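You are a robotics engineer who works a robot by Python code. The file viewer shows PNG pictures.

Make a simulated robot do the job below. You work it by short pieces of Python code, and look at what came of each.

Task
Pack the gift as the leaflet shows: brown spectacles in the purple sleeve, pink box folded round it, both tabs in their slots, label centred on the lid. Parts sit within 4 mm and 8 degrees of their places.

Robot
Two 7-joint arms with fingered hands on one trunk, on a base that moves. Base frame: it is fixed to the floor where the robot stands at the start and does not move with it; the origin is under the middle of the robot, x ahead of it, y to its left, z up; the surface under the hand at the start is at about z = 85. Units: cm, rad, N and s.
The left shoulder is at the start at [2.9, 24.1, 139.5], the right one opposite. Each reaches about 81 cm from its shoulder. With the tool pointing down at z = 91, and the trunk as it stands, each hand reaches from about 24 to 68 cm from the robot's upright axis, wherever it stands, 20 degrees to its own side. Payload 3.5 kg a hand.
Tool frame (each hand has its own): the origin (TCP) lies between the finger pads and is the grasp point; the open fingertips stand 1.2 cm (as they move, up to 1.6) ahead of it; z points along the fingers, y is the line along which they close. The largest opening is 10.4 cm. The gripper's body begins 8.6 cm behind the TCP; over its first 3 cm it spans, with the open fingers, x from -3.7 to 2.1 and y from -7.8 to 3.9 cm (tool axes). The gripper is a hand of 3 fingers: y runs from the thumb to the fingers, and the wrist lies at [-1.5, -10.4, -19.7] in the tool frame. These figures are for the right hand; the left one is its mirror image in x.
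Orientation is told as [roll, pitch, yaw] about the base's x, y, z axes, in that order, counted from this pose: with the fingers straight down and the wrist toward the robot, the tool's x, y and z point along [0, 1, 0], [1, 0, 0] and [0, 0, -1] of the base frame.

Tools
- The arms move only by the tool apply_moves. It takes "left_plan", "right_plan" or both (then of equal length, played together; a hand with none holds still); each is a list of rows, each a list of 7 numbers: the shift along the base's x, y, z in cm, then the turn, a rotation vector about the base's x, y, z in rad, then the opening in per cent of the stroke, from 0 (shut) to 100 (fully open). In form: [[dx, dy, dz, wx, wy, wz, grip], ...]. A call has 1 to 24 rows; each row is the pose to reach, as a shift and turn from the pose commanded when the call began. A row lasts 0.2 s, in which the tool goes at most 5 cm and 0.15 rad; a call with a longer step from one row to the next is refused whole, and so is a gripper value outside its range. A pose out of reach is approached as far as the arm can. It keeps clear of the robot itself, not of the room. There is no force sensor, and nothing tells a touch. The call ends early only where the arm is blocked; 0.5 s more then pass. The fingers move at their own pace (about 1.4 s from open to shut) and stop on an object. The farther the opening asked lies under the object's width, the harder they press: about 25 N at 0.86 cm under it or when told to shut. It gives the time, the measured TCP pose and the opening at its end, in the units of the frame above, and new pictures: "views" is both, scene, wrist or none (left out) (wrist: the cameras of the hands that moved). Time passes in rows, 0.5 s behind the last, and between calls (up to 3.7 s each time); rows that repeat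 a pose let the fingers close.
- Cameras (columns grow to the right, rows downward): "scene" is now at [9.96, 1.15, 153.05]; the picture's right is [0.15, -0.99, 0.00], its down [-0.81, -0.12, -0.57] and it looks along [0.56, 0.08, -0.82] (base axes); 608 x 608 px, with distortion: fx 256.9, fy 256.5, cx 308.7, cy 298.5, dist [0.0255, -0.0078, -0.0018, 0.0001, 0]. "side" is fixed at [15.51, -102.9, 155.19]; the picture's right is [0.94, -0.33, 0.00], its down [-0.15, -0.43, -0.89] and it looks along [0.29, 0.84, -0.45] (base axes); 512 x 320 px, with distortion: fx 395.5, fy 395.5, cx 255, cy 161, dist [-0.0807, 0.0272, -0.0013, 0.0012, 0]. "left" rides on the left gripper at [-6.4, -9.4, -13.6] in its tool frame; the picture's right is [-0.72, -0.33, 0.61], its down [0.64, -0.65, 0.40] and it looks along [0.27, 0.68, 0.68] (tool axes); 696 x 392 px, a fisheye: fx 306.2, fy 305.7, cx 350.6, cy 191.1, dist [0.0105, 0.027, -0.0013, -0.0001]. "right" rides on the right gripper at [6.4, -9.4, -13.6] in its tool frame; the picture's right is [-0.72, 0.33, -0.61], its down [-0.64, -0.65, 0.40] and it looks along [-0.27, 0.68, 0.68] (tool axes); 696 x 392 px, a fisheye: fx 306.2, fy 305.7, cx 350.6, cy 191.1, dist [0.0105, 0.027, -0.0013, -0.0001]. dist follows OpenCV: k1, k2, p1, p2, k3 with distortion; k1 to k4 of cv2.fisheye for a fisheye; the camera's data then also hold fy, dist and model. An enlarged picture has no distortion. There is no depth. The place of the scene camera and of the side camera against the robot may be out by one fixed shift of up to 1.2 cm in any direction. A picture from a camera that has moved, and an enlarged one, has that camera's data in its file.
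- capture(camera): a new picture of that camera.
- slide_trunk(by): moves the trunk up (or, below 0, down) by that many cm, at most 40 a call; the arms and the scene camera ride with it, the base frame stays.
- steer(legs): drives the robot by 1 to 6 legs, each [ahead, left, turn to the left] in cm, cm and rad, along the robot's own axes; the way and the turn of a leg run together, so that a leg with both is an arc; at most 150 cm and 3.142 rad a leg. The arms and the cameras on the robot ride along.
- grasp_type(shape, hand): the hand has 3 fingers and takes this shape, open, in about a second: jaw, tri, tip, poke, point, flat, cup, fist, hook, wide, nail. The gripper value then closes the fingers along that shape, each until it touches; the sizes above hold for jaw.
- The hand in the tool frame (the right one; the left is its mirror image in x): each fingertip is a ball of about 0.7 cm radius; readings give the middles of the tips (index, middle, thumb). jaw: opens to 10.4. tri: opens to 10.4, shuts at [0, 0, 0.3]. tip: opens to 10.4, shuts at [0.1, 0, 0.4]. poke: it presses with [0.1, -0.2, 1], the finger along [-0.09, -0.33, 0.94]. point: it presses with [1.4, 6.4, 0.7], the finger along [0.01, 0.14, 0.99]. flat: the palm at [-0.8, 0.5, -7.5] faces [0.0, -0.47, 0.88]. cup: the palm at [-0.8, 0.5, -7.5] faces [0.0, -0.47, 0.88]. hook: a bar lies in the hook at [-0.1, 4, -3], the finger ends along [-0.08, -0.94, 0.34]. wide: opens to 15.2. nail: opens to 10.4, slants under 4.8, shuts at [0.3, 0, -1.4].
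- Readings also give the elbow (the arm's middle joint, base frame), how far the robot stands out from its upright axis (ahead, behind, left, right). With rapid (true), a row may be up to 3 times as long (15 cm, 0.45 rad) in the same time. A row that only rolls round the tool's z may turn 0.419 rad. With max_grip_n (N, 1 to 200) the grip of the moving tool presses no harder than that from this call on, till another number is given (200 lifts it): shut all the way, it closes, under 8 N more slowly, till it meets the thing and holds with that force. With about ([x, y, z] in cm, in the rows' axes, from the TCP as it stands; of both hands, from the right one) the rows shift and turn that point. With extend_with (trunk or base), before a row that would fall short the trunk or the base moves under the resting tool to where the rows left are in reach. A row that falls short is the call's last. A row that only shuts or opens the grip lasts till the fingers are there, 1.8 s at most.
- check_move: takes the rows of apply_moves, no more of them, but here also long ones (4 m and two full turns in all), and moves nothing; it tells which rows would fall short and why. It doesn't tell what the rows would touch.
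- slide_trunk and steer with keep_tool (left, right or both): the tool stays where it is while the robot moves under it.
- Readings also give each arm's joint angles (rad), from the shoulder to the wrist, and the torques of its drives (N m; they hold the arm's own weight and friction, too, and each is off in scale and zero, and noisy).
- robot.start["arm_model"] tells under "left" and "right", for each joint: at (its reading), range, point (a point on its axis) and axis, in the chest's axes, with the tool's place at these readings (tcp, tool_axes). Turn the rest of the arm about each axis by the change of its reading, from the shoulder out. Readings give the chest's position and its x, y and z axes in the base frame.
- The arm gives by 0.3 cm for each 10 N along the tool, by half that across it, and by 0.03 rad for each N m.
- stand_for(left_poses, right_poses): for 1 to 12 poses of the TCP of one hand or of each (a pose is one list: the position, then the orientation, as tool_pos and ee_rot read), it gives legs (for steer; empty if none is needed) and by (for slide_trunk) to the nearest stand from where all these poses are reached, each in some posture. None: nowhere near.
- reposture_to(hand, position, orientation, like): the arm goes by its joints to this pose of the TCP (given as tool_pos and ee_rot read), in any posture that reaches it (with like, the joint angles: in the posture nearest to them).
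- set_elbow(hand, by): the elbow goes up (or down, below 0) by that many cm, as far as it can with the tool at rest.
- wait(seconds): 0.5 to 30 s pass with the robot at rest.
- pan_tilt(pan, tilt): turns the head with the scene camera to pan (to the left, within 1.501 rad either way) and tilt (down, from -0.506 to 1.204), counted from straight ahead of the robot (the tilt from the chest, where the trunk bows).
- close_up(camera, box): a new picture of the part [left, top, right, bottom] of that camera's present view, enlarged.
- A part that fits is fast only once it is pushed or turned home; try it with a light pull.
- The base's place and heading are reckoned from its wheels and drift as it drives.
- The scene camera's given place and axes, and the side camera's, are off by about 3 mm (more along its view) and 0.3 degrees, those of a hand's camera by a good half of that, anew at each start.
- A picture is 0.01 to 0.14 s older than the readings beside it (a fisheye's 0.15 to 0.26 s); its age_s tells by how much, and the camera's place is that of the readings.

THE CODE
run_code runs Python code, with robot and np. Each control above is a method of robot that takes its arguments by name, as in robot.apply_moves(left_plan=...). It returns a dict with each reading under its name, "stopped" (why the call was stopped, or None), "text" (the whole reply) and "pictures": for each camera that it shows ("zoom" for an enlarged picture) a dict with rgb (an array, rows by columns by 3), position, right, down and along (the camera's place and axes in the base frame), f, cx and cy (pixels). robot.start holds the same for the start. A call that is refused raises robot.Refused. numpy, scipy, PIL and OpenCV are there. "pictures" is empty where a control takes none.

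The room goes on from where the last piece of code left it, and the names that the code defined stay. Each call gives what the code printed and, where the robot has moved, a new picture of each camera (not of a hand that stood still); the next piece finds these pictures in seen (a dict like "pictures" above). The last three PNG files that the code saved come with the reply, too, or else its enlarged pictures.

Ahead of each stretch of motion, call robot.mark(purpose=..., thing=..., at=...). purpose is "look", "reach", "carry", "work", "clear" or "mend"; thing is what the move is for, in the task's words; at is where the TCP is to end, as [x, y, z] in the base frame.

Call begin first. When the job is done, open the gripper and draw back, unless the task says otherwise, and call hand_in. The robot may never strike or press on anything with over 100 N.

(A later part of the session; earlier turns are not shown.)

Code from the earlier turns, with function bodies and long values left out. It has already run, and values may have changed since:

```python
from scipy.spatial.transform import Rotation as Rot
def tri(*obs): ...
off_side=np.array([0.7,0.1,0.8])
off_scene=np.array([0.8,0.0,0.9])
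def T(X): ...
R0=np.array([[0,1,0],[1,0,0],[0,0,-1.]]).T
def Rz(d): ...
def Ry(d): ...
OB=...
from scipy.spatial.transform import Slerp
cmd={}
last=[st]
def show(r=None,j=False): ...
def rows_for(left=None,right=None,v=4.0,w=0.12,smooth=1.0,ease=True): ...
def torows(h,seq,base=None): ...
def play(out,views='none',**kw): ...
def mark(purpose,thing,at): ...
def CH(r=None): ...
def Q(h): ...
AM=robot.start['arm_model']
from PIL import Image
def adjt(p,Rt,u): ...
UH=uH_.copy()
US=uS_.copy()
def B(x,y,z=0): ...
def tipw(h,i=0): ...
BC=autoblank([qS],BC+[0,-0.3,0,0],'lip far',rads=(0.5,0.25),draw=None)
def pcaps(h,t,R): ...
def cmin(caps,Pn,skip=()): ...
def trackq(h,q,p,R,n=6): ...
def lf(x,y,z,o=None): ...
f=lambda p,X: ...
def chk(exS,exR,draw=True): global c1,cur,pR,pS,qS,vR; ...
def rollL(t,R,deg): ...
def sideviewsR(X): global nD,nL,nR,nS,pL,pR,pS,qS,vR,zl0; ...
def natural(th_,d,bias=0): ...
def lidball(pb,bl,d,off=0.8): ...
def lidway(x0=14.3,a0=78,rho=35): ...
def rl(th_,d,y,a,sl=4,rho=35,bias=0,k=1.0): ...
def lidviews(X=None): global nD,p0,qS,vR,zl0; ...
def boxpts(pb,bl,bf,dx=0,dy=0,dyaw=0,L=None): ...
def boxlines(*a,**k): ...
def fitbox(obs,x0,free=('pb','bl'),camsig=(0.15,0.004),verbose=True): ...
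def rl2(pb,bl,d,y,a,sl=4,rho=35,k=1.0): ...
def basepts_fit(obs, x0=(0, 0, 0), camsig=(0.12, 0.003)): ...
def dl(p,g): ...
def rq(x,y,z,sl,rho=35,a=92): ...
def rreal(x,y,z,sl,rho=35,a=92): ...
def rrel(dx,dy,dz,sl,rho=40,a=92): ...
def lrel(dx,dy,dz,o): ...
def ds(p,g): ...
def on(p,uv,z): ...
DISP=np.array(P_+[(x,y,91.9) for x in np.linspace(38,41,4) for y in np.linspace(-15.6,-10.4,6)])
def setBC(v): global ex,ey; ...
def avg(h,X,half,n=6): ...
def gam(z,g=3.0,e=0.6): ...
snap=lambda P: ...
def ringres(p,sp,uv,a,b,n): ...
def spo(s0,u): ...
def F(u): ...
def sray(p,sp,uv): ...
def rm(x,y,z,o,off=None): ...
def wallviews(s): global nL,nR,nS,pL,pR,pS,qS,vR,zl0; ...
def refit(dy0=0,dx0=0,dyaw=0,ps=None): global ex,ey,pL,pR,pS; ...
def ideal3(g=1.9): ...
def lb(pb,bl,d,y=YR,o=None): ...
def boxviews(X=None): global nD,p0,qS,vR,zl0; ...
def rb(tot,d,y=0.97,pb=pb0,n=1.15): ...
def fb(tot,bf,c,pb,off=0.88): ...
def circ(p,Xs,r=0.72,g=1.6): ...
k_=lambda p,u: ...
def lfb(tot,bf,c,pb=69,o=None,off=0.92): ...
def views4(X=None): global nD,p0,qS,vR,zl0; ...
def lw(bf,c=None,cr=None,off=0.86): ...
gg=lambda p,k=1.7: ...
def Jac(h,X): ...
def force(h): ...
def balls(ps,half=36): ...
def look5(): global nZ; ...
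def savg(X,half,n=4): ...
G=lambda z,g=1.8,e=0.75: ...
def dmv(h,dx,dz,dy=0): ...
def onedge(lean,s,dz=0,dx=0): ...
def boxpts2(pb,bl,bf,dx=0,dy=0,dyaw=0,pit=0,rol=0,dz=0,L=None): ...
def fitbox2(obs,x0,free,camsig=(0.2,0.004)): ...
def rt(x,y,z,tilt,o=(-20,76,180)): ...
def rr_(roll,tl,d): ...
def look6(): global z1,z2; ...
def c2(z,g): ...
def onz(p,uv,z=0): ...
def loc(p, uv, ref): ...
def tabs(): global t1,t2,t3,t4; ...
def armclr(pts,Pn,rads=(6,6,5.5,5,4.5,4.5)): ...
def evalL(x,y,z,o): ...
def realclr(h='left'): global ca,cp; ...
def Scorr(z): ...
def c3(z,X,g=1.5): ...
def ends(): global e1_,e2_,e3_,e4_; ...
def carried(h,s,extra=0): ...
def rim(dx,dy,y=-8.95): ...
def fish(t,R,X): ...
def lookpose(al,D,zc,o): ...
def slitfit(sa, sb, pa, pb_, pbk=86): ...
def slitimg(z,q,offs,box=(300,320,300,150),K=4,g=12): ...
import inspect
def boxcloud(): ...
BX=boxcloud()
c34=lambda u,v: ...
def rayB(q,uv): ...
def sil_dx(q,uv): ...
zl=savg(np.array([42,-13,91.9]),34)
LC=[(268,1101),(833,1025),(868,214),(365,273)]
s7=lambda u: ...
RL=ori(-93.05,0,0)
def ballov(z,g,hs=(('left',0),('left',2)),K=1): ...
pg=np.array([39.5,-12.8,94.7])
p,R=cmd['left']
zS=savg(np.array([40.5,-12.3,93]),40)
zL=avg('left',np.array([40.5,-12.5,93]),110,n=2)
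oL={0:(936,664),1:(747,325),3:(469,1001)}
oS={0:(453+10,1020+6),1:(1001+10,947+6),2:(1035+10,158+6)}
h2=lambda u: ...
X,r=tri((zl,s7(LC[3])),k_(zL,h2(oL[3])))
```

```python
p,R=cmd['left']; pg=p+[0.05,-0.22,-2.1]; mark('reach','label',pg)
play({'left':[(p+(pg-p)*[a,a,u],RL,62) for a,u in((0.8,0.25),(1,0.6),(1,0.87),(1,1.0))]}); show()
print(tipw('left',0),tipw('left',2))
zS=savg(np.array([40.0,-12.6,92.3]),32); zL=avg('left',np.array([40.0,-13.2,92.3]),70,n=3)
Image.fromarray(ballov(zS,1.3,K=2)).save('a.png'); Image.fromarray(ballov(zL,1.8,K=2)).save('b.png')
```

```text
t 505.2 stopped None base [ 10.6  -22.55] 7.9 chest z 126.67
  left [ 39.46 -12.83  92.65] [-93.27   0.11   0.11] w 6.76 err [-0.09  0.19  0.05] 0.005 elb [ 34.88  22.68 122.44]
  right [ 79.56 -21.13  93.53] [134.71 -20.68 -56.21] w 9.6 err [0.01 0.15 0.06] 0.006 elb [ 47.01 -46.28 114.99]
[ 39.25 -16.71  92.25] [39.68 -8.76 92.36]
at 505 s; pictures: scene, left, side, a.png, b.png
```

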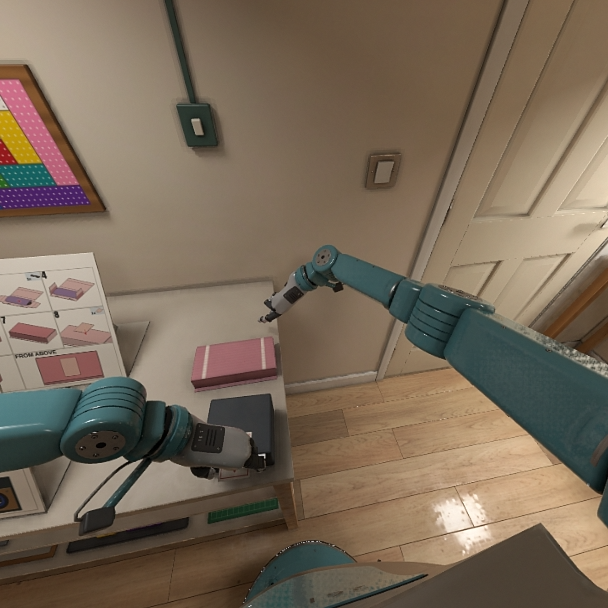

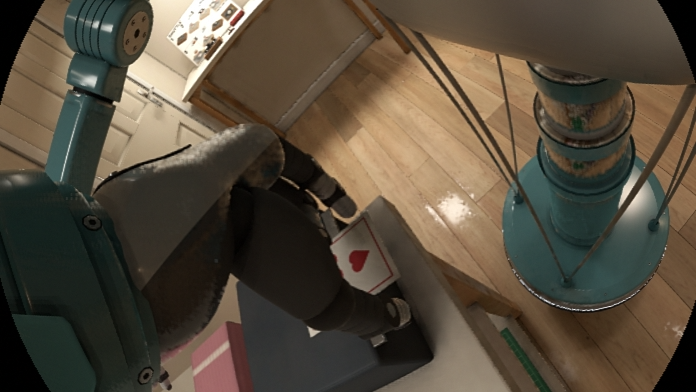

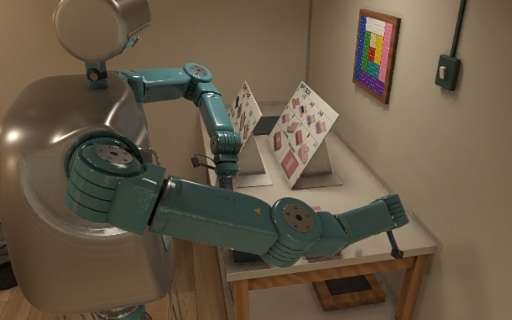

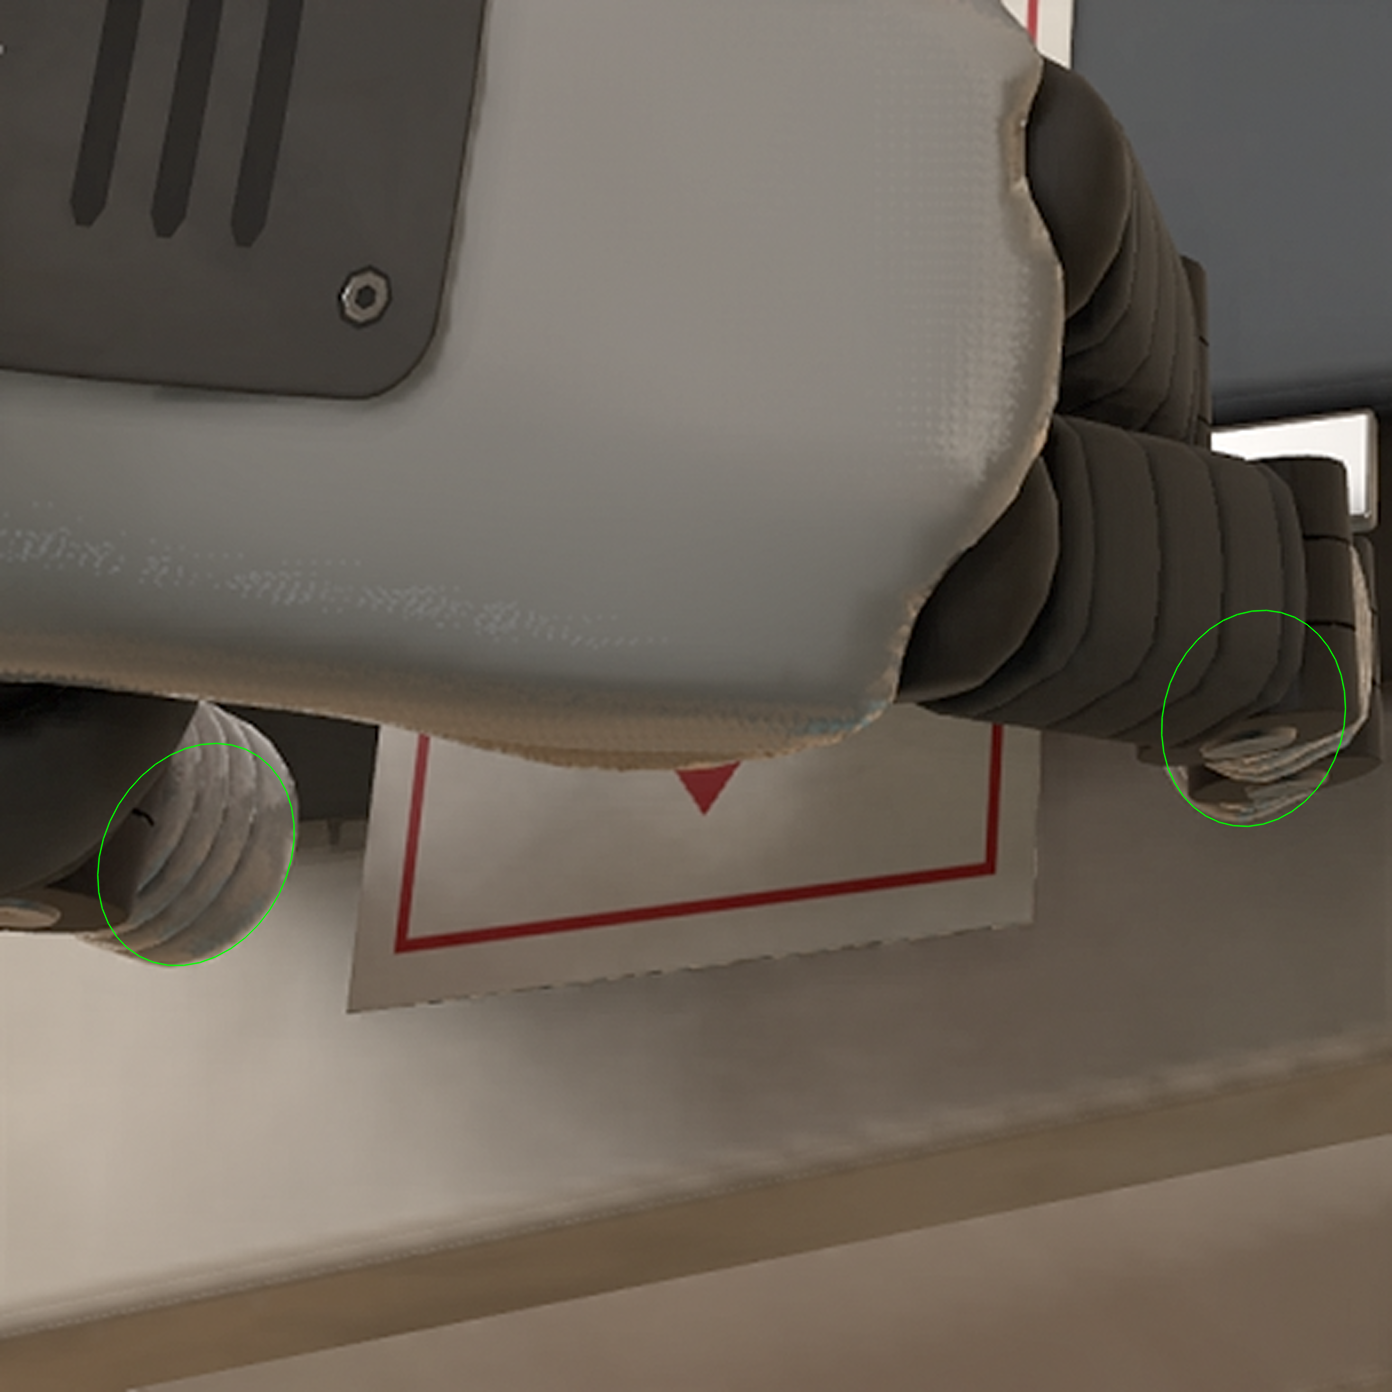

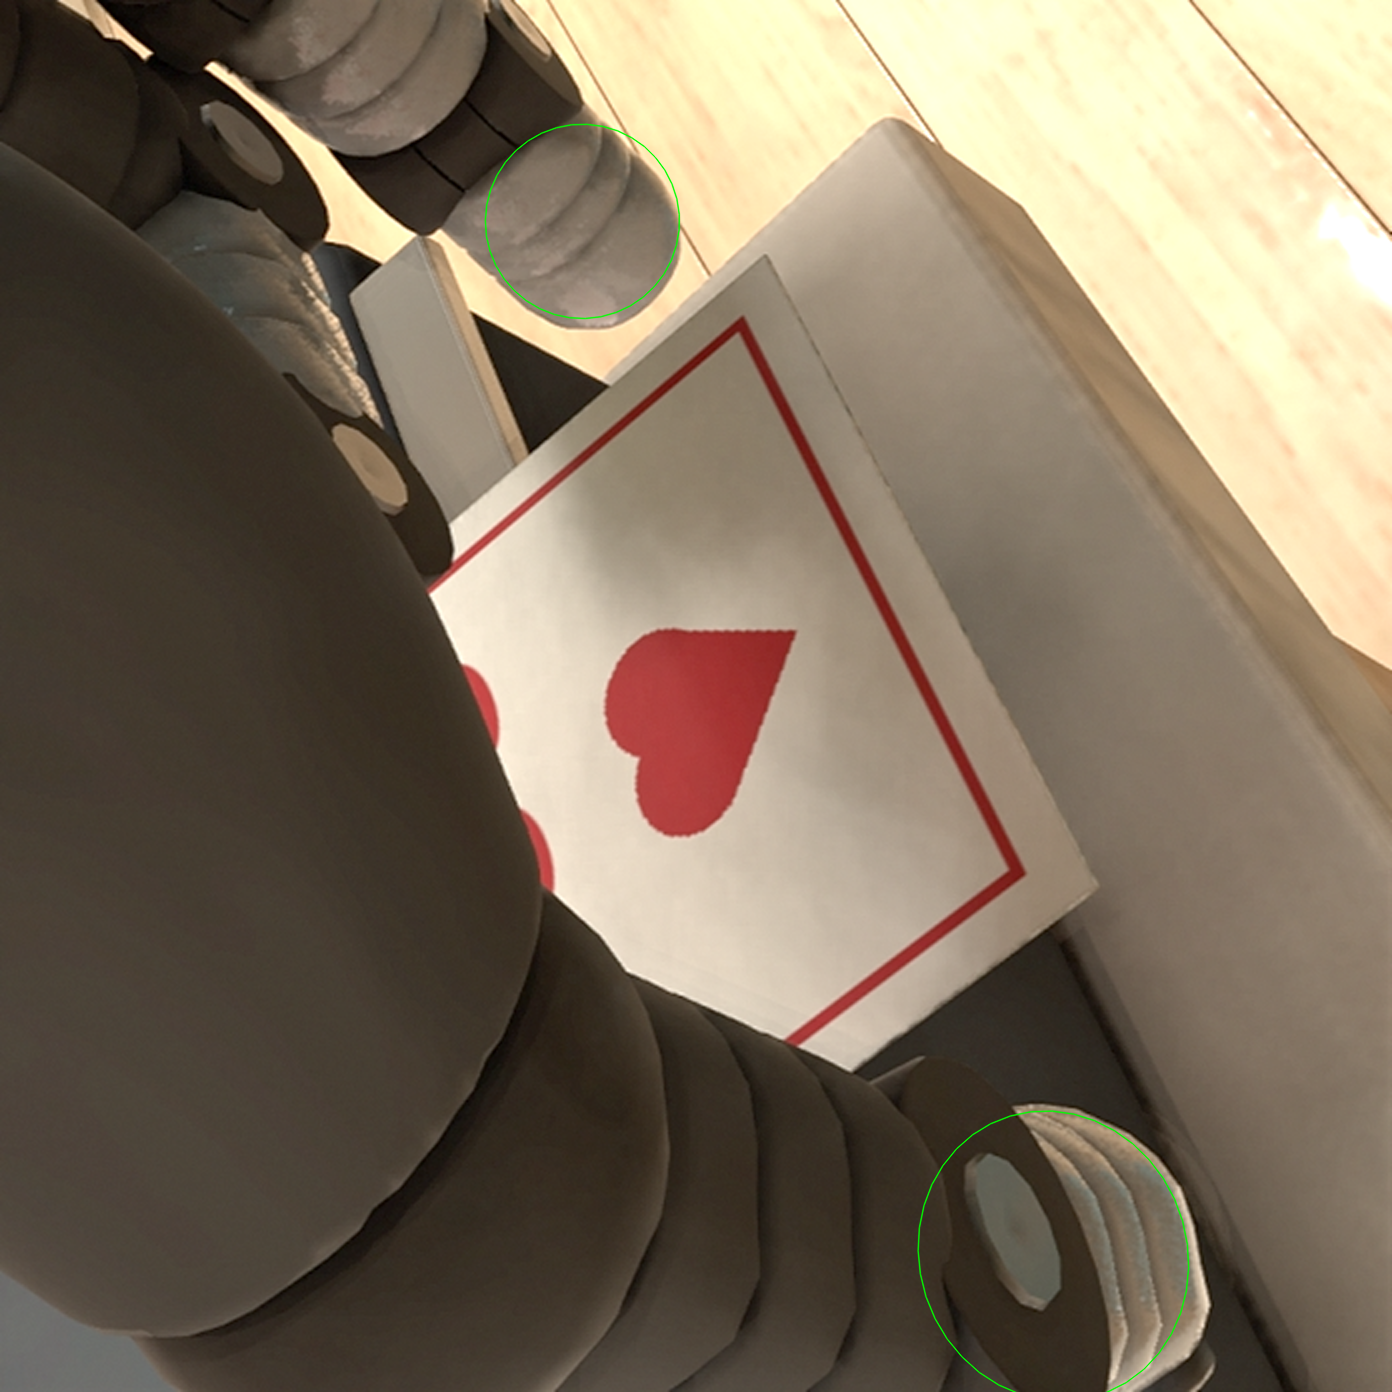

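```python
oL={0:(1098-6,886-3),1:(765-4,255-7)}; oS={0:(347,1013),1:(1032,922)}
Xs=[]
for i in(0,1):
    X,r=tri(k_(zS,h2(oS[i])),k_(zL,h2(oL[i]))); print(i,T(X),r); Xs.append(T(X))
print(np.linalg.norm(Xs[0]-Xs[1]))
for zz_ in(92.0,92.2,92.4,92.6):
    Pl=[onz(zL,h2(oL[i]),zz_-BC[2]) for i in(0,1)]; Ps=[onz(zS,h2(oS[i]),zz_-BC[2]) for i in(0,1)]
    print(zz_,'hand w %.2f'%np.linalg.norm(Pl[0]-Pl[1]),Pl[0],Pl[1],'scene w %.2f'%np.linalg.norm(Ps[0]-Ps[1]),Ps[0],Ps[1])
print(last[0]['left_fingertips'], (tipw('left',0)+tipw('left',2))/2)
```

```text
0 [ 38.35 -10.06  92.65] [0.01 0.01]
1 [ 38.1  -15.07  92.56] [0. 0.]
5.015479827502239
92.0 hand w 5.17 [ 38.56 -10.39  92.  ] [ 38.28 -15.56  92.  ] scene w 5.10 [38.53 -9.89 92.  ] [ 38.25 -14.98  92.  ]
92.2 hand w 5.10 [ 38.5  -10.29  92.2 ] [ 38.22 -15.38  92.2 ] scene w 5.08 [38.48 -9.94 92.2 ] [ 38.2  -15.01  92.2 ]
92.4 hand w 5.03 [ 38.43 -10.19  92.4 ] [ 38.15 -15.21  92.4 ] scene w 5.06 [38.43 -9.99 92.4 ] [ 38.15 -15.04  92.4 ]
92.6 hand w 4.95 [ 38.36 -10.08  92.6 ] [ 38.09 -15.03  92.6 ] scene w 5.04 [ 38.38 -10.04  92.6 ] [ 38.1  -15.07  92.6 ]
[[0.01, 3.88, 0.41], [0.87, -0.39, -4.73], [-0.02, -4.08, 0.28]] [ 39.46 -12.74  92.3 ]
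at 505 s; pictures: none, as the robot has not moved
```

```python
p,R=cmd['left']; mark('reach','label',p)
play({'left':[(p,R,0)]},max_grip_n=4); show(j=True)
print(tipw('left',0),tipw('left',2))
zS=savg(np.array([40.0,-12.6,92.3]),32); zL=avg('left',np.array([40.0,-13.2,92.3]),70,n=3)
Image.fromarray(np.hstack([ballov(zS,1.3),ballov(zL,1.8)])).save('a.png')
```

```text
t 506.9 stopped None base [ 10.6  -22.55] 7.9 chest z 126.67
  left [ 39.47 -12.82  92.65] [-93.27   0.11   0.11] w 2.95 err [-0.08  0.2   0.05] 0.005 elb [ 34.88  22.68 122.44]
     q [ 1.54  0.69 -1.97  2.15  1.44 -0.61 -0.36] tq [10.49 -0.09  5.38  1.78  0.16  0.55  0.01] tips [[0.04, 1.57, 0.5], [0.87, -0.39, -4.73], [-0.03, -3.37, 0.34]]
  right [ 79.56 -21.13  93.52] [134.71 -20.68 -56.21] w 9.6 err [0.01 0.15 0.05] 0.006 elb [ 47.01 -46.28 114.99]
     q [ 1.21  0.25 -1.18  0.65  1.93 -0.9  -2.74] tq [15.51  0.2   3.52  2.26  0.47  0.2   0.  ] tips [[1.4, 6.35, 0.01], [-1.04, -0.73, -5.68], [1.8, 3.11, -2.71]]
[ 39.42 -14.39  92.15] [39.64 -9.46 92.3 ]
at 507 s; pictures: scene, left, side, a.png
```

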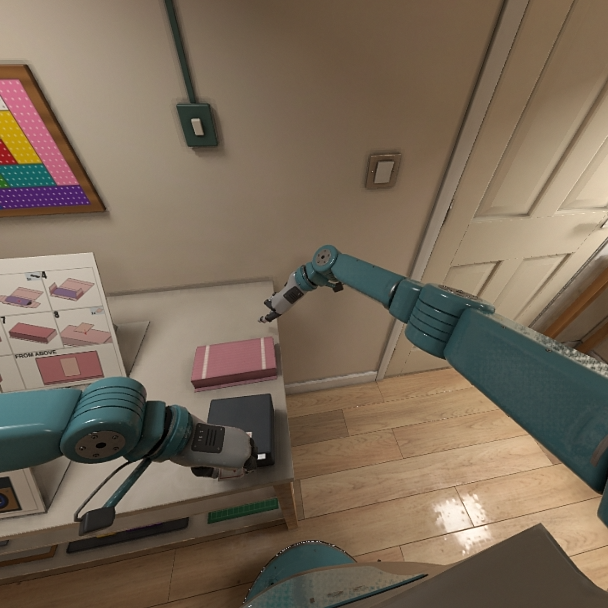

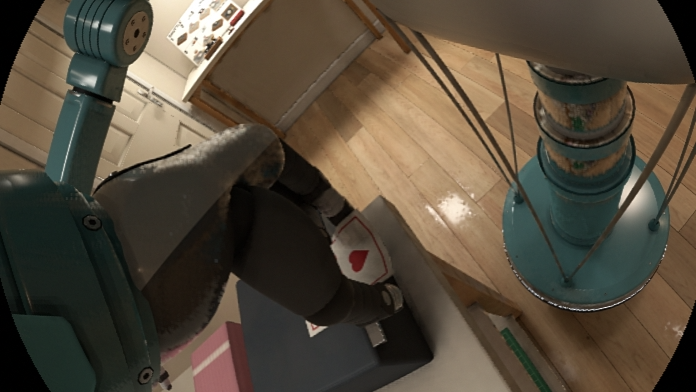

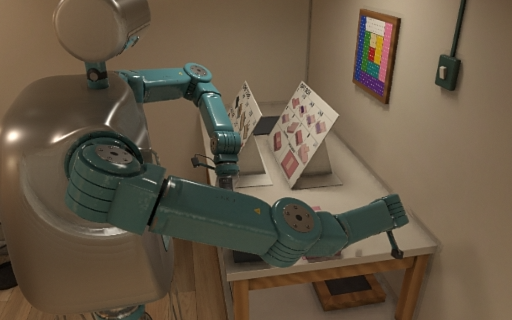

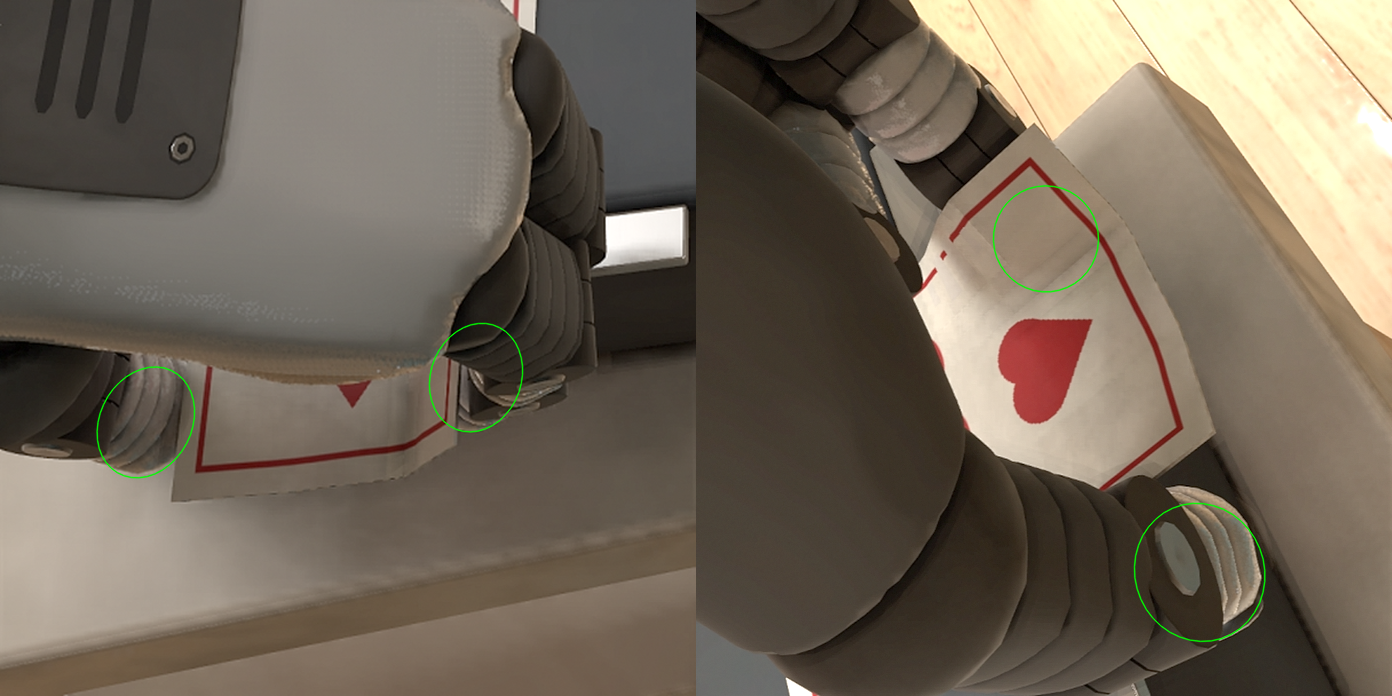

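```python
p,R=cmd['left']; mark('mend','label',p)
play({'left':[(p,R,68)]}); show()
print(tipw('left',0),tipw('left',2))
zS=savg(np.array([40.0,-12.6,92.3]),32); zL=avg('left',np.array([40.0,-13.2,92.3]),70,n=3)
Image.fromarray(np.hstack([ballov(zS,1.3),ballov(zL,1.8)])).save('a.png')
```

```text
t 507.8 stopped None base [ 10.6  -22.55] 7.9 chest z 126.67
  left [ 39.47 -12.83  92.65] [-93.27   0.11   0.11] w 6.97 err [-0.08  0.19  0.05] 0.005 elb [ 34.88  22.68 122.44]
  right [ 79.56 -21.13  93.52] [134.71 -20.68 -56.21] w 9.6 err [0.01 0.15 0.05] 0.006 elb [ 47.01 -46.28 114.99]
[ 39.23 -17.03  92.24] [39.69 -8.56 92.29]
at 508 s; pictures: scene, left, side, a.png
```

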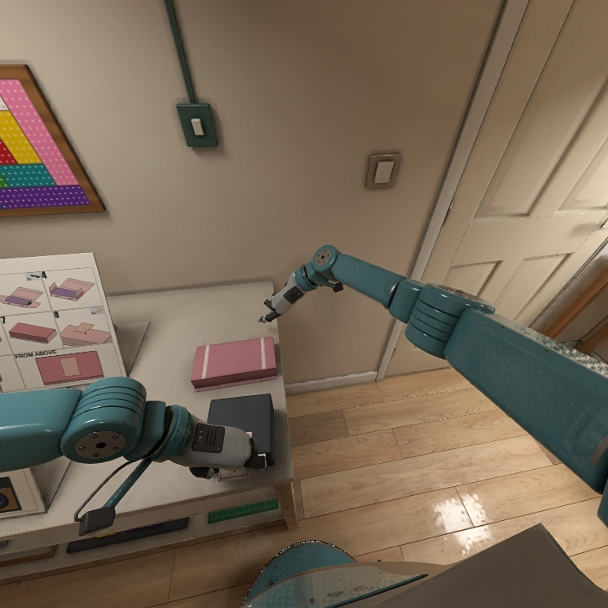

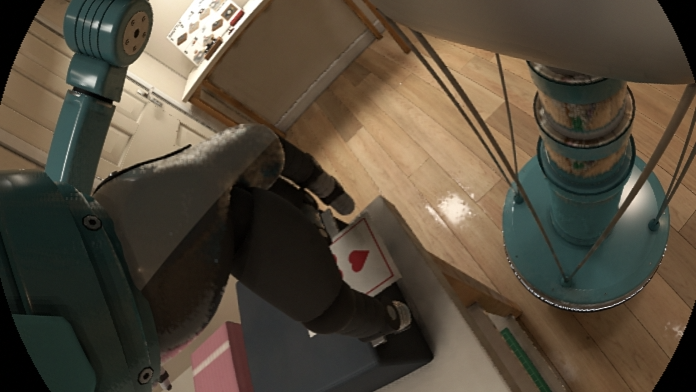

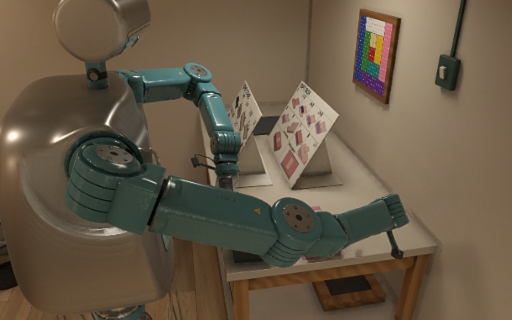

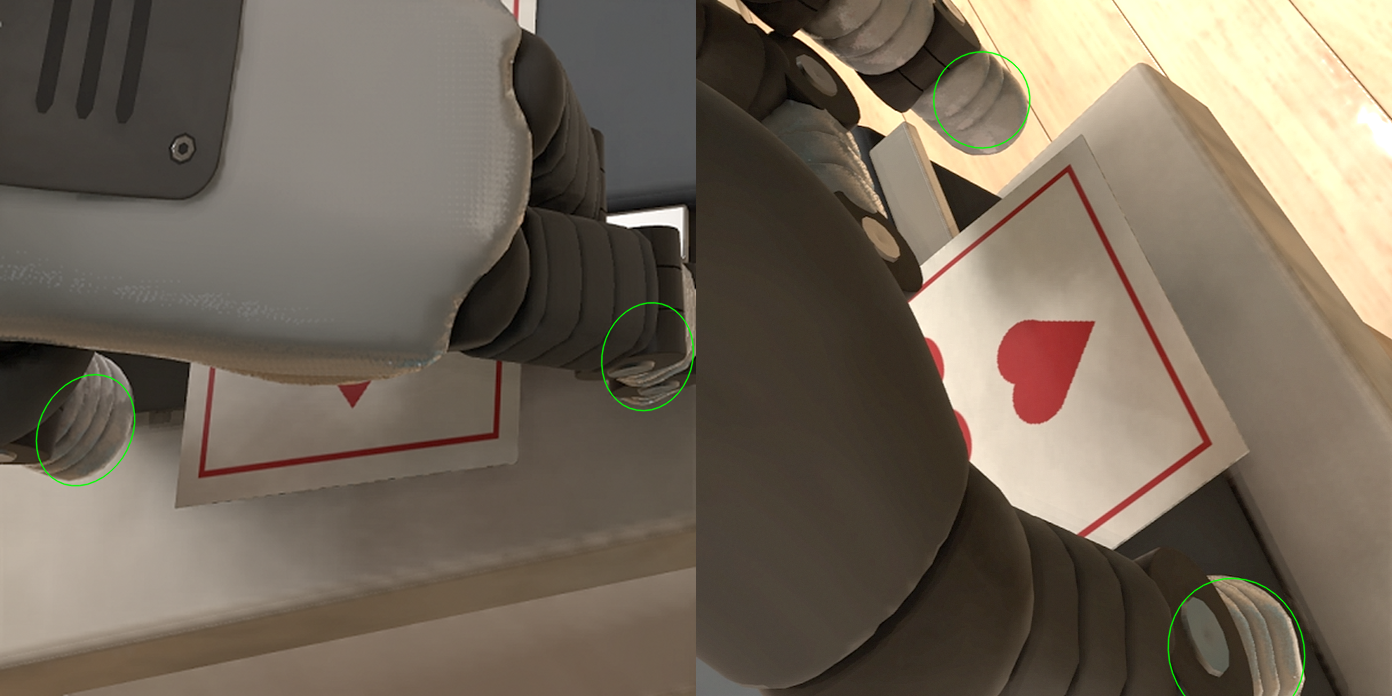

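```python
def tcaps(h,t,R,o=0.0):
    m=np.array([1 if h=='right' else -1,1,1.]); f=lambda *a:t+R@(np.array(a)*m)
    I=[f(0,0.7+o,0.45),f(0.1,2.1+0.85*o,-0.9-0.1*o),f(0.5,4.0+0.55*o,-3.7-0.05*o),f(1.2,5,-9)]; Th=[f(0,-0.7-o,0.4),f(0,-2.2-0.85*o,-1.9),f(0.3,-3.2-0.55*o,-5.5),f(0.2,-3.2,-9.5)]
    return [('i3',I[0],I[1],0.75),('i2',I[1],I[2],0.95),('i1',I[2],I[3],1.2),('t3',Th[0],Th[1],0.85),('t2',Th[1],Th[2],1.25),('t1',Th[2],Th[3],2.0)]+[c for c in pcaps(h,t,R) if c[0] in('mid1','mid2','mid3','palm','wrist','cam','mount')]
def Rlab(yaw,th_,psi):
    # label frame: a along the label (near->far, dipping th_), n its printed-side normal; tool y = n, tool z = a turned psi about n
    Rl=Rz(yaw)@Ry(th_)@Rz(psi); z=Rl@[1,0,0]; y=Rl@[0,0,1]; return np.stack([np.cross(y,z),y,z],1)
print(Rlab(0,90,0).round(2),R0.round(2)); print(np.array(AM['left']['range']).round(2))
# dispenser cloud, updated (top 92.4)
def cuboid(c,yaw,sx,sy,z0,z1,st=0.8):
    X=np.arange(-sx/2,sx/2+1e-6,sx/np.ceil(sx/st)); Y=np.arange(-sy/2,sy/2+1e-6,sy/np.ceil(sy/st)); Z=np.linspace(z0,z1,int((z1-z0)/st)+2)
    g=[(x,y,z1) for x in X for y in Y]+[(x,y,z) for x in X[[0,-1]] for y in Y for z in Z]+[(x,y,z) for x in X for y in Y[[0,-1]] for z in Z]
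    return np.array(g)@Rz(yaw).T+[c[0],c[1],0]
zS=savg(np.array([47,-13,92.3]),60); zF=avg('left',np.array([46,-10,90]),150,n=2)
print(DISP.min(0),DISP.max(0))
Image.fromarray(np.hstack([G(zS,1.4),G(zF,1.8)])).save('a.png')
```

```text
[[-0.  1.  0.]
 [ 1.  0.  0.]
 [ 0.  0. -1.]] [[ 0.  1.  0.]
 [ 1.  0.  0.]
 [ 0.  0. -1.]]
[[-1.15  2.97]
 [-0.4   2.57]
 [-2.57  2.57]
 [ 0.03  2.51]
 [-2.86  2.86]
 [-2.01  2.01]
 [-3.    3.  ]]
[ 38.   -19.45  85.  ] [52.7  -6.45 91.9 ]
at 508 s; pictures: a.png
```

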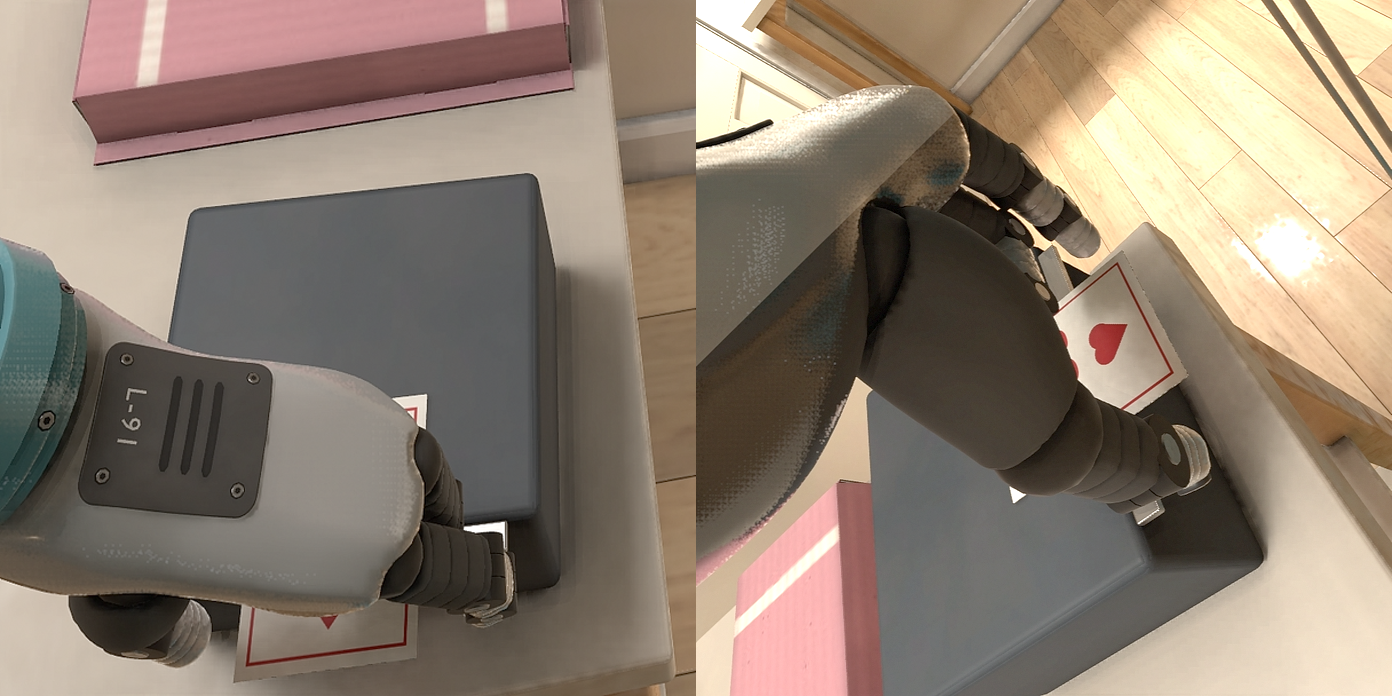

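```python
dc=[onz(zS,u,92.35-BC[2]) for u in((186,208),(539,170),(540,519))]; print(np.array(dc),onz(zS,(673,672),84.8-BC[2]))
cD=(dc[0]+dc[2])/2; DISP2=np.vstack([cuboid(cD,-3.05,np.linalg.norm(dc[1]-dc[2]),np.linalg.norm(dc[0]-dc[1]),84.8,92.4),cuboid((41.1,-12.85),-3.05,0.8,10,92.1,92.4,0.4)])
TAB=np.array([(x,y,84.8) for x in np.arange(38.4,80,1.0) for y in np.arange(-22.2,20,1.0)])
LF=np.vstack([np.array(OB['cone']),np.array(OB['gift'])])
Lyaw=-3.1; Ldir=Rz(Lyaw)@[1,0,0]; Lfront=np.array([38.25,-12.62,92.45])
cp,ca=CH(); q0=Q('left')
def tcp_for(P,R): return P-R@np.array([0,0,0.42])
for psi in(-30,-45,-60,-75):
    for thp in(15,30,45):
        R=Rlab(Lyaw,thp,psi); P=Lfront+1.1*Ldir+[0,0,0.012*thp]; t=tcp_for(P,R); q,e,m,pts,ang=trackq('left',q0,t,R,n=5); c=tcaps('left',t,R,0.0); co=tcaps('left',t,R,1.2)
        print('pick',psi,thp,'rot %.0f err %.2f lim %.2f'%(ang,e,m),q.round(1),'elb',pts[3].round(0),'wr',pts[5].round(0),'tab',*cmin(co,TAB),'disp',*cmin(c,DISP2),'lf',cmin(c,LF)[0],armclr(pts,LF))
    for th0,h_ in((35,3.0),(45,2.5),(55,2.2)):
        R=Rlab(BC[3],th0,psi); P=B(-1.6,0,3.2+h_); t=tcp_for(P,R); q2,e,m,pts,ang=trackq('left',q,t,R,n=5); co=tcaps('left',t,R,0.5)
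        print('   place',th0,'err %.2f lim %.2f'%(e,m),q2.round(1),'elb',pts[3].round(0),'tab',*cmin(co,TAB),'disp',*cmin(co,DISP2),'box',*cmin(co,BX),'lf',cmin(co,LF)[0],armclr(pts,LF),'armtab',armclr(pts,TAB))
```

```text
[[ 52.81  -7.24  92.35]
 [ 52.14 -19.41  92.35]
 [ 41.07 -18.74  92.35]] [ 38.22 -22.1   84.8 ]
pick -30 15 rot 98 err 0.00 lim 0.71 [-0.3  0.5 -0.7  1.8  0.3  0.9 -0.1] elb [  2.  15. 101.] wr [21. -0. 87.] tab 4.3 t2 disp 0.7 i3 lf 24.6 23.7
pick -30 30 rot 94 err 0.00 lim 0.47 [-0.6  0.4 -0.4  2.  -0.1  0.4  0.3] elb [ -3.  11. 102.] wr [20. -0. 92.] tab 5.4 t2 disp 0.7 i3 lf 25.7 24.8
pick -30 45 rot 91 err 0.00 lim 0.27 [-0.6  0.4 -0.4  2.2 -0.5  0.   0.9] elb [ -4.  11. 103.] wr [21. -0. 97.] tab 6.0 t3 disp 0.6 i3 lf 26.4 25.7
   place 35 err 0.00 lim 0.59 [ 0.2  0.2 -0.4  1.5 -0.4  0.2  0.9] elb [17.  7. 97.] tab 3.4 wrist disp -1.6 cam box 0.8 t2 lf 16.0 15.0 armtab 2.9
   place 45 err 0.00 lim 0.73 [ 0.2  0.3 -0.6  1.6 -0.3 -0.1  1. ] elb [19. 11. 98.] tab 4.2 t2 disp 0.5 cam box 0.8 t2 lf 16.1 14.3 armtab 5.4
   place 55 err 0.00 lim 0.84 [ 0.4  0.4 -0.8  1.7 -0.1 -0.3  1.1] elb [ 21.  15. 100.] tab 4.1 t3 disp 2.2 t1 box 0.7 t3 lf 16.2 13.1 armtab 7.5
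pick -45 15 rot 94 err 0.00 lim 0.51 [ 0.7  0.7 -2.1  1.7  1.1  1.4 -0.4] elb [ 23.  22. 106.] wr [25.  3. 86.] tab 4.1 t2 disp 0.7 i3 lf 19.6 16.0
pick -45 30 rot 91 err 0.00 lim 0.58 [ 0.4  0.9 -1.6  1.9  1.1  1.  -0.3] elb [ 16.  25. 107.] wr [24.  4. 90.] tab 5.1 t2 disp 0.7 i3 lf 21.0 19.5
pick -45 45 rot 90 err 0.00 lim 0.39 [-0.3  0.8 -0.7  2.1  0.7  0.3  0.1] elb [  4.  21. 105.] wr [24.  4. 95.] tab 6.0 t3 disp 0.6 i3 lf 22.3 21.6
   place 35 err 0.00 lim 0.90 [ 0.5  0.5 -1.   1.3  0.6  0.5  0.5] elb [ 24.  16. 102.] tab 1.4 wrist disp -0.7 cam box 0.6 t2 lf 12.2 8.3 armtab 0.9
   place 45 err 0.00 lim 0.95 [ 0.5  0.5 -1.   1.4  0.7  0.3  0.5] elb [ 24.  18. 103.] tab 3.8 wrist disp 0.2 cam box 0.6 t2 lf 12.0 8.4 armtab 3.3
   place 55 err 0.00 lim 0.97 [ 0.6  0.6 -1.   1.5  0.9  0.1  0.4] elb [ 24.  18. 103.] tab 4.1 t2 disp 2.6 cam box 0.7 t3 lf 12.0 8.5 armtab 5.2
pick -60 15 rot 91 err 0.00 lim 0.18 [-0.2  0.4 -0.4  1.6  2.7 -1.1 -2.2] elb [ 5. 11. 99.] wr [29.  6. 85.] tab 3.6 wrist disp 0.7 i3 lf 14.7 14.2
pick -60 30 rot 90 err 0.00 lim 0.18 [-0.3  0.5 -0.4  1.8  2.7 -0.9 -2. ] elb [  3.  14. 100.] wr [28.  6. 88.] tab 4.8 t2 disp 0.7 i3 lf 16.0 15.5
pick -60 45 rot 91 err 0.00 lim 0.18 [-0.3  0.6 -0.4  1.9  2.7 -0.6 -1.7] elb [  3.  17. 102.] wr [27.  6. 92.] tab 5.8 t2 disp 0.6 i3 lf 17.3 16.8
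   place 35 err 0.00 lim 0.24 [ 0.4  0.2 -0.5  1.   2.6 -0.9 -1.8] elb [ 25.   9. 100.] tab -1.1 wrist disp 2.9 cam box 0.3 t2 lf 10.6 7.8 armtab -1.6
   place 45 err 0.00 lim 0.24 [ 0.4  0.3 -0.5  1.1  2.6 -0.7 -1.6] elb [ 24.  11. 100.] tab 0.7 wrist disp 3.0 cam box 0.3 t2 lf 10.1 7.4 armtab 0.2
   place 55 err 0.00 lim 0.24 [ 0.5  0.4 -0.7  1.2  2.6 -0.5 -1.3] elb [ 24.  14. 101.] tab 2.8 wrist disp 3.7 cam box 0.4 t2 lf 9.7 6.8 armtab 2.3
pick -75 15 rot 90 err 0.00 lim 0.17 [-0.   0.4 -0.5  1.4  2.7 -1.3 -2. ] elb [11. 13. 98.] wr [34.  7. 84.] tab -0.4 wrist disp 0.4 mid2 lf 10.8 10.3
pick -75 30 rot 91 err 0.00 lim 0.18 [-0.1  0.5 -0.5  1.6  2.7 -1.1 -1.8] elb [ 8. 14. 99.] wr [32.  8. 86.] tab 1.7 wrist disp 0.5 mid2 lf 11.8 11.3
pick -75 45 rot 94 err 0.00 lim 0.18 [-0.2  0.5 -0.5  1.7  2.7 -0.9 -1.6] elb [  6.  16. 100.] wr [30.  8. 88.] tab 3.7 wrist disp 0.4 mid2 lf 13.0 12.5
   place 35 err 1.05 lim 0.25 [ 0.7  0.1 -0.4  0.3  2.6 -1.4 -1.7] elb [ 32.   6. 104.] tab -3.8 wrist disp 5.4 t1 box -0.7 t1 lf 8.6 7.5 armtab -3.8
   place 45 err 0.00 lim 0.24 [ 0.7  0.1 -0.5  0.5  2.6 -1.2 -1.5] elb [ 31.   7. 103.] tab -2.8 wrist disp 5.1 t1 box -0.5 t1 lf 9.4 7.0 armtab -3.3
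   place 55 err 0.00 lim 0.25 [ 0.6  0.2 -0.6  0.7  2.6 -1.  -1.3] elb [ 28.  10. 102.] tab -1.3 wrist disp 5.0 t1 box -0.1 t1 lf 10.0 6.2 armtab -1.8
at 508 s; pictures: none, as the robot has not moved
```

```python
PSI=-42; Rp=Rlab(Lyaw,22,PSI); Pp=Lfront+1.2*Ldir+[0,0,0.2]; tp=tcp_for(Pp,Rp)
p,R=cmd['left']
Rm=Slerp([0,1],Rot.from_matrix([R,Rp]))
pre=tp-2.9*Ldir
WY=[(p+[-2.6,0.1,0.1],Rm(0.06).as_matrix(),66),(pre+[-1.3,0,0],Rm(0.55).as_matrix(),42),(pre,Rp,26)]
out=rows_for(left=WY,v=3,w=0.12,smooth=0.7); print(len(out['left']))
LAB=np.array([Lfront+s*Ldir+y*np.cross([0,0,1],Ldir) for s in np.linspace(0,7,15) for y in np.linspace(-2.53,2.53,11)])
q=Q('left')
for t,R_,g in out['left']:
    q,e,m,pts,_=trackq('left',q,t,R_,n=1); c=tcaps('left',t,R_,g*0.052)
    print(t.round(1),round(g),'lim %.2f'%m,'lab',*cmin(c,LAB),'disp',*cmin(c,DISP2),'tab',*cmin(c,TAB),'elb',pts[3].round(0),armclr(pts,LF))
seq=out['left']+[(tp,Rp,26),(tcp_for(Pp+[1.4,0,3.8],Rlab(Lyaw,45,PSI)),Rlab(Lyaw,45,PSI),0),(tcp_for(B(-0.5,0,9),Rlab(BC[3],52,PSI)),Rlab(BC[3],52,PSI),0),(tcp_for(B(-1.6,0,5.4),Rlab(BC[3],52,PSI)),Rlab(BC[3],52,PSI),0)]
print(robot.check_move(left_plan=torows('left',seq))['text'])
```

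```text
16
[ 38.8 -13.   92.6] 67 lim 0.32 lab 0.5 t3 disp 1.1 i3 tab 6.5 t3 elb [ 34.  23. 122.] 14.9
[ 37.5 -12.9  92.7] 65 lim 0.25 lab 0.8 t3 disp 2.2 i3 tab 6.3 t3 elb [ 32.  25. 121.] 15.9
[ 36.7 -12.8  92.7] 62 lim 0.20 lab 1.3 i3 disp 2.8 i3 tab 6.2 t3 elb [ 30.  27. 120.] 17.0
[ 36.3 -12.7  92.7] 59 lim 0.19 lab 1.2 i3 disp 3.0 i3 tab 6.1 t3 elb [ 27.  28. 119.] 17.7
[ 36.  -12.6  92.7] 55 lim 0.18 lab 1.2 i3 disp 3.2 i3 tab 6.1 t3 elb [ 25.  29. 118.] 18.2
[ 35.8 -12.5  92.7] 52 lim 0.18 lab 1.4 i3 disp 3.4 i3 tab 6.1 t3 elb [ 22.  29. 116.] 18.7
[ 35.5 -12.4  92.8] 48 lim 0.20 lab 1.6 i3 disp 3.7 i3 tab 6.1 t3 elb [ 19.  30. 115.] 19.1
[ 35.2 -12.3  92.8] 45 lim 0.23 lab 1.8 i3 disp 3.9 i3 tab 6.2 t3 elb [ 16.  29. 113.] 19.4
[ 35.1 -12.2  92.8] 41 lim 0.27 lab 2.0 i3 disp 4.1 i3 tab 6.2 t3 elb [ 14.  29. 112.] 19.6
[ 35.2 -12.2  92.8] 39 lim 0.32 lab 2.0 i3 disp 4.0 i3 tab 6.1 t3 elb [ 12.  28. 111.] 19.7
[ 35.4 -12.2  92.8] 36 lim 0.37 lab 1.9 i3 disp 3.8 i3 tab 5.9 t3 elb [ 11.  27. 110.] 19.8
[ 35.7 -12.2  92.8] 34 lim 0.44 lab 1.8 i3 disp 3.7 i3 tab 5.8 t3 elb [ 10.  27. 108.] 20.1
[ 35.9 -12.2  92.8] 31 lim 0.50 lab 1.7 i3 disp 3.5 i3 tab 5.7 t3 elb [ 10.  25. 107.] 20.7
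[ 36.1 -12.2  92.8] 29 lim 0.57 lab 1.7 i3 disp 3.4 i3 tab 5.7 t3 elb [  9.  24. 106.] 21.5
[ 36.2 -12.2  92.8] 27 lim 0.62 lab 1.6 i3 disp 3.3 i3 tab 5.7 t3 elb [  9.  23. 105.] 22.1
[ 36.3 -12.2  92.8] 26 lim 0.64 lab 1.5 i3 disp 3.2 i3 tab 5.7 t3 elb [  9.  22. 104.] 22.4
every row is in reach
left fingertips at the last pose, as now bent (base frame): [[64.2, -20.9, 93.0], [59.3, -16.0, 92.7], [57.5, -19.8, 87.8]]
at 508 s; pictures: scene, side
```

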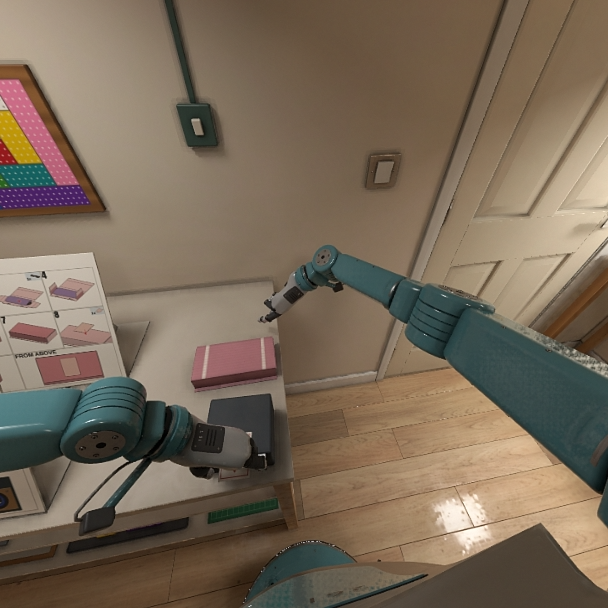

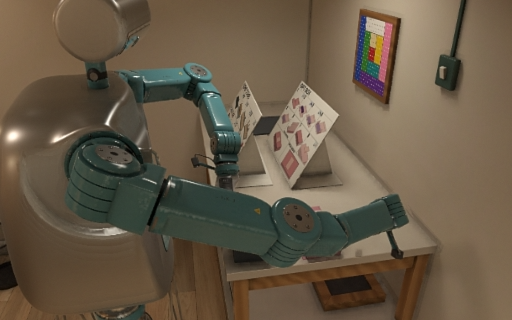

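```python
mark('reach','label',pre)
play(out); show(j=True)
print(tipw('left',0),tipw('left',2)); realclr()
zS=savg(np.array([38.5,-12.6,92.5]),40); zL=avg('left',np.array([38.5,-12.6,92.4]),80,n=3)
Image.fromarray(np.hstack([ballov(zS,1.3),ballov(zL,2.2)])).save('a.png')
```

```text
t 511.4 stopped None base [ 10.6  -22.55] 7.9 chest z 126.86
  left [ 36.12 -12.1   92.69] [ -3.32  67.9  -41.6 ] w 2.64 err [-0.16  0.13 -0.08] 0.004 elb [  9.25  23.15 104.64]
     q [ 0.02  0.85 -1.23  1.86  0.73  0.97 -0.2 ] tq [ 1.29  3.84  2.    4.7  -0.2   0.72  0.01] tips [[-0.02, 2.07, 0.38], [0.87, -0.39, -4.73], [0.01, -2.12, 0.41]]
  right [ 79.56 -21.13  93.52] [134.71 -20.68 -56.21] w 9.6 err [0.01 0.15 0.05] 0.006 elb [ 47.01 -46.28 114.99]
     q [ 1.21  0.25 -1.18  0.64  1.93 -0.9  -2.75] tq [15.31  0.17  3.64  2.32  0.46  0.22  0.  ] tips [[1.4, 6.35, 0.01], [-1.04, -0.73, -5.68], [1.8, 3.11, -2.71]]
[ 37.13 -12.43  94.51] [ 35.6  -12.33  90.61]
{'cone': (23.2, 22.3), 'gift': (38.5, 39.3)} 0.65 [ 0.02  0.85 -1.23  1.86  0.73  0.97 -0.2 ]
at 511 s; pictures: scene, left, side, a.png
```

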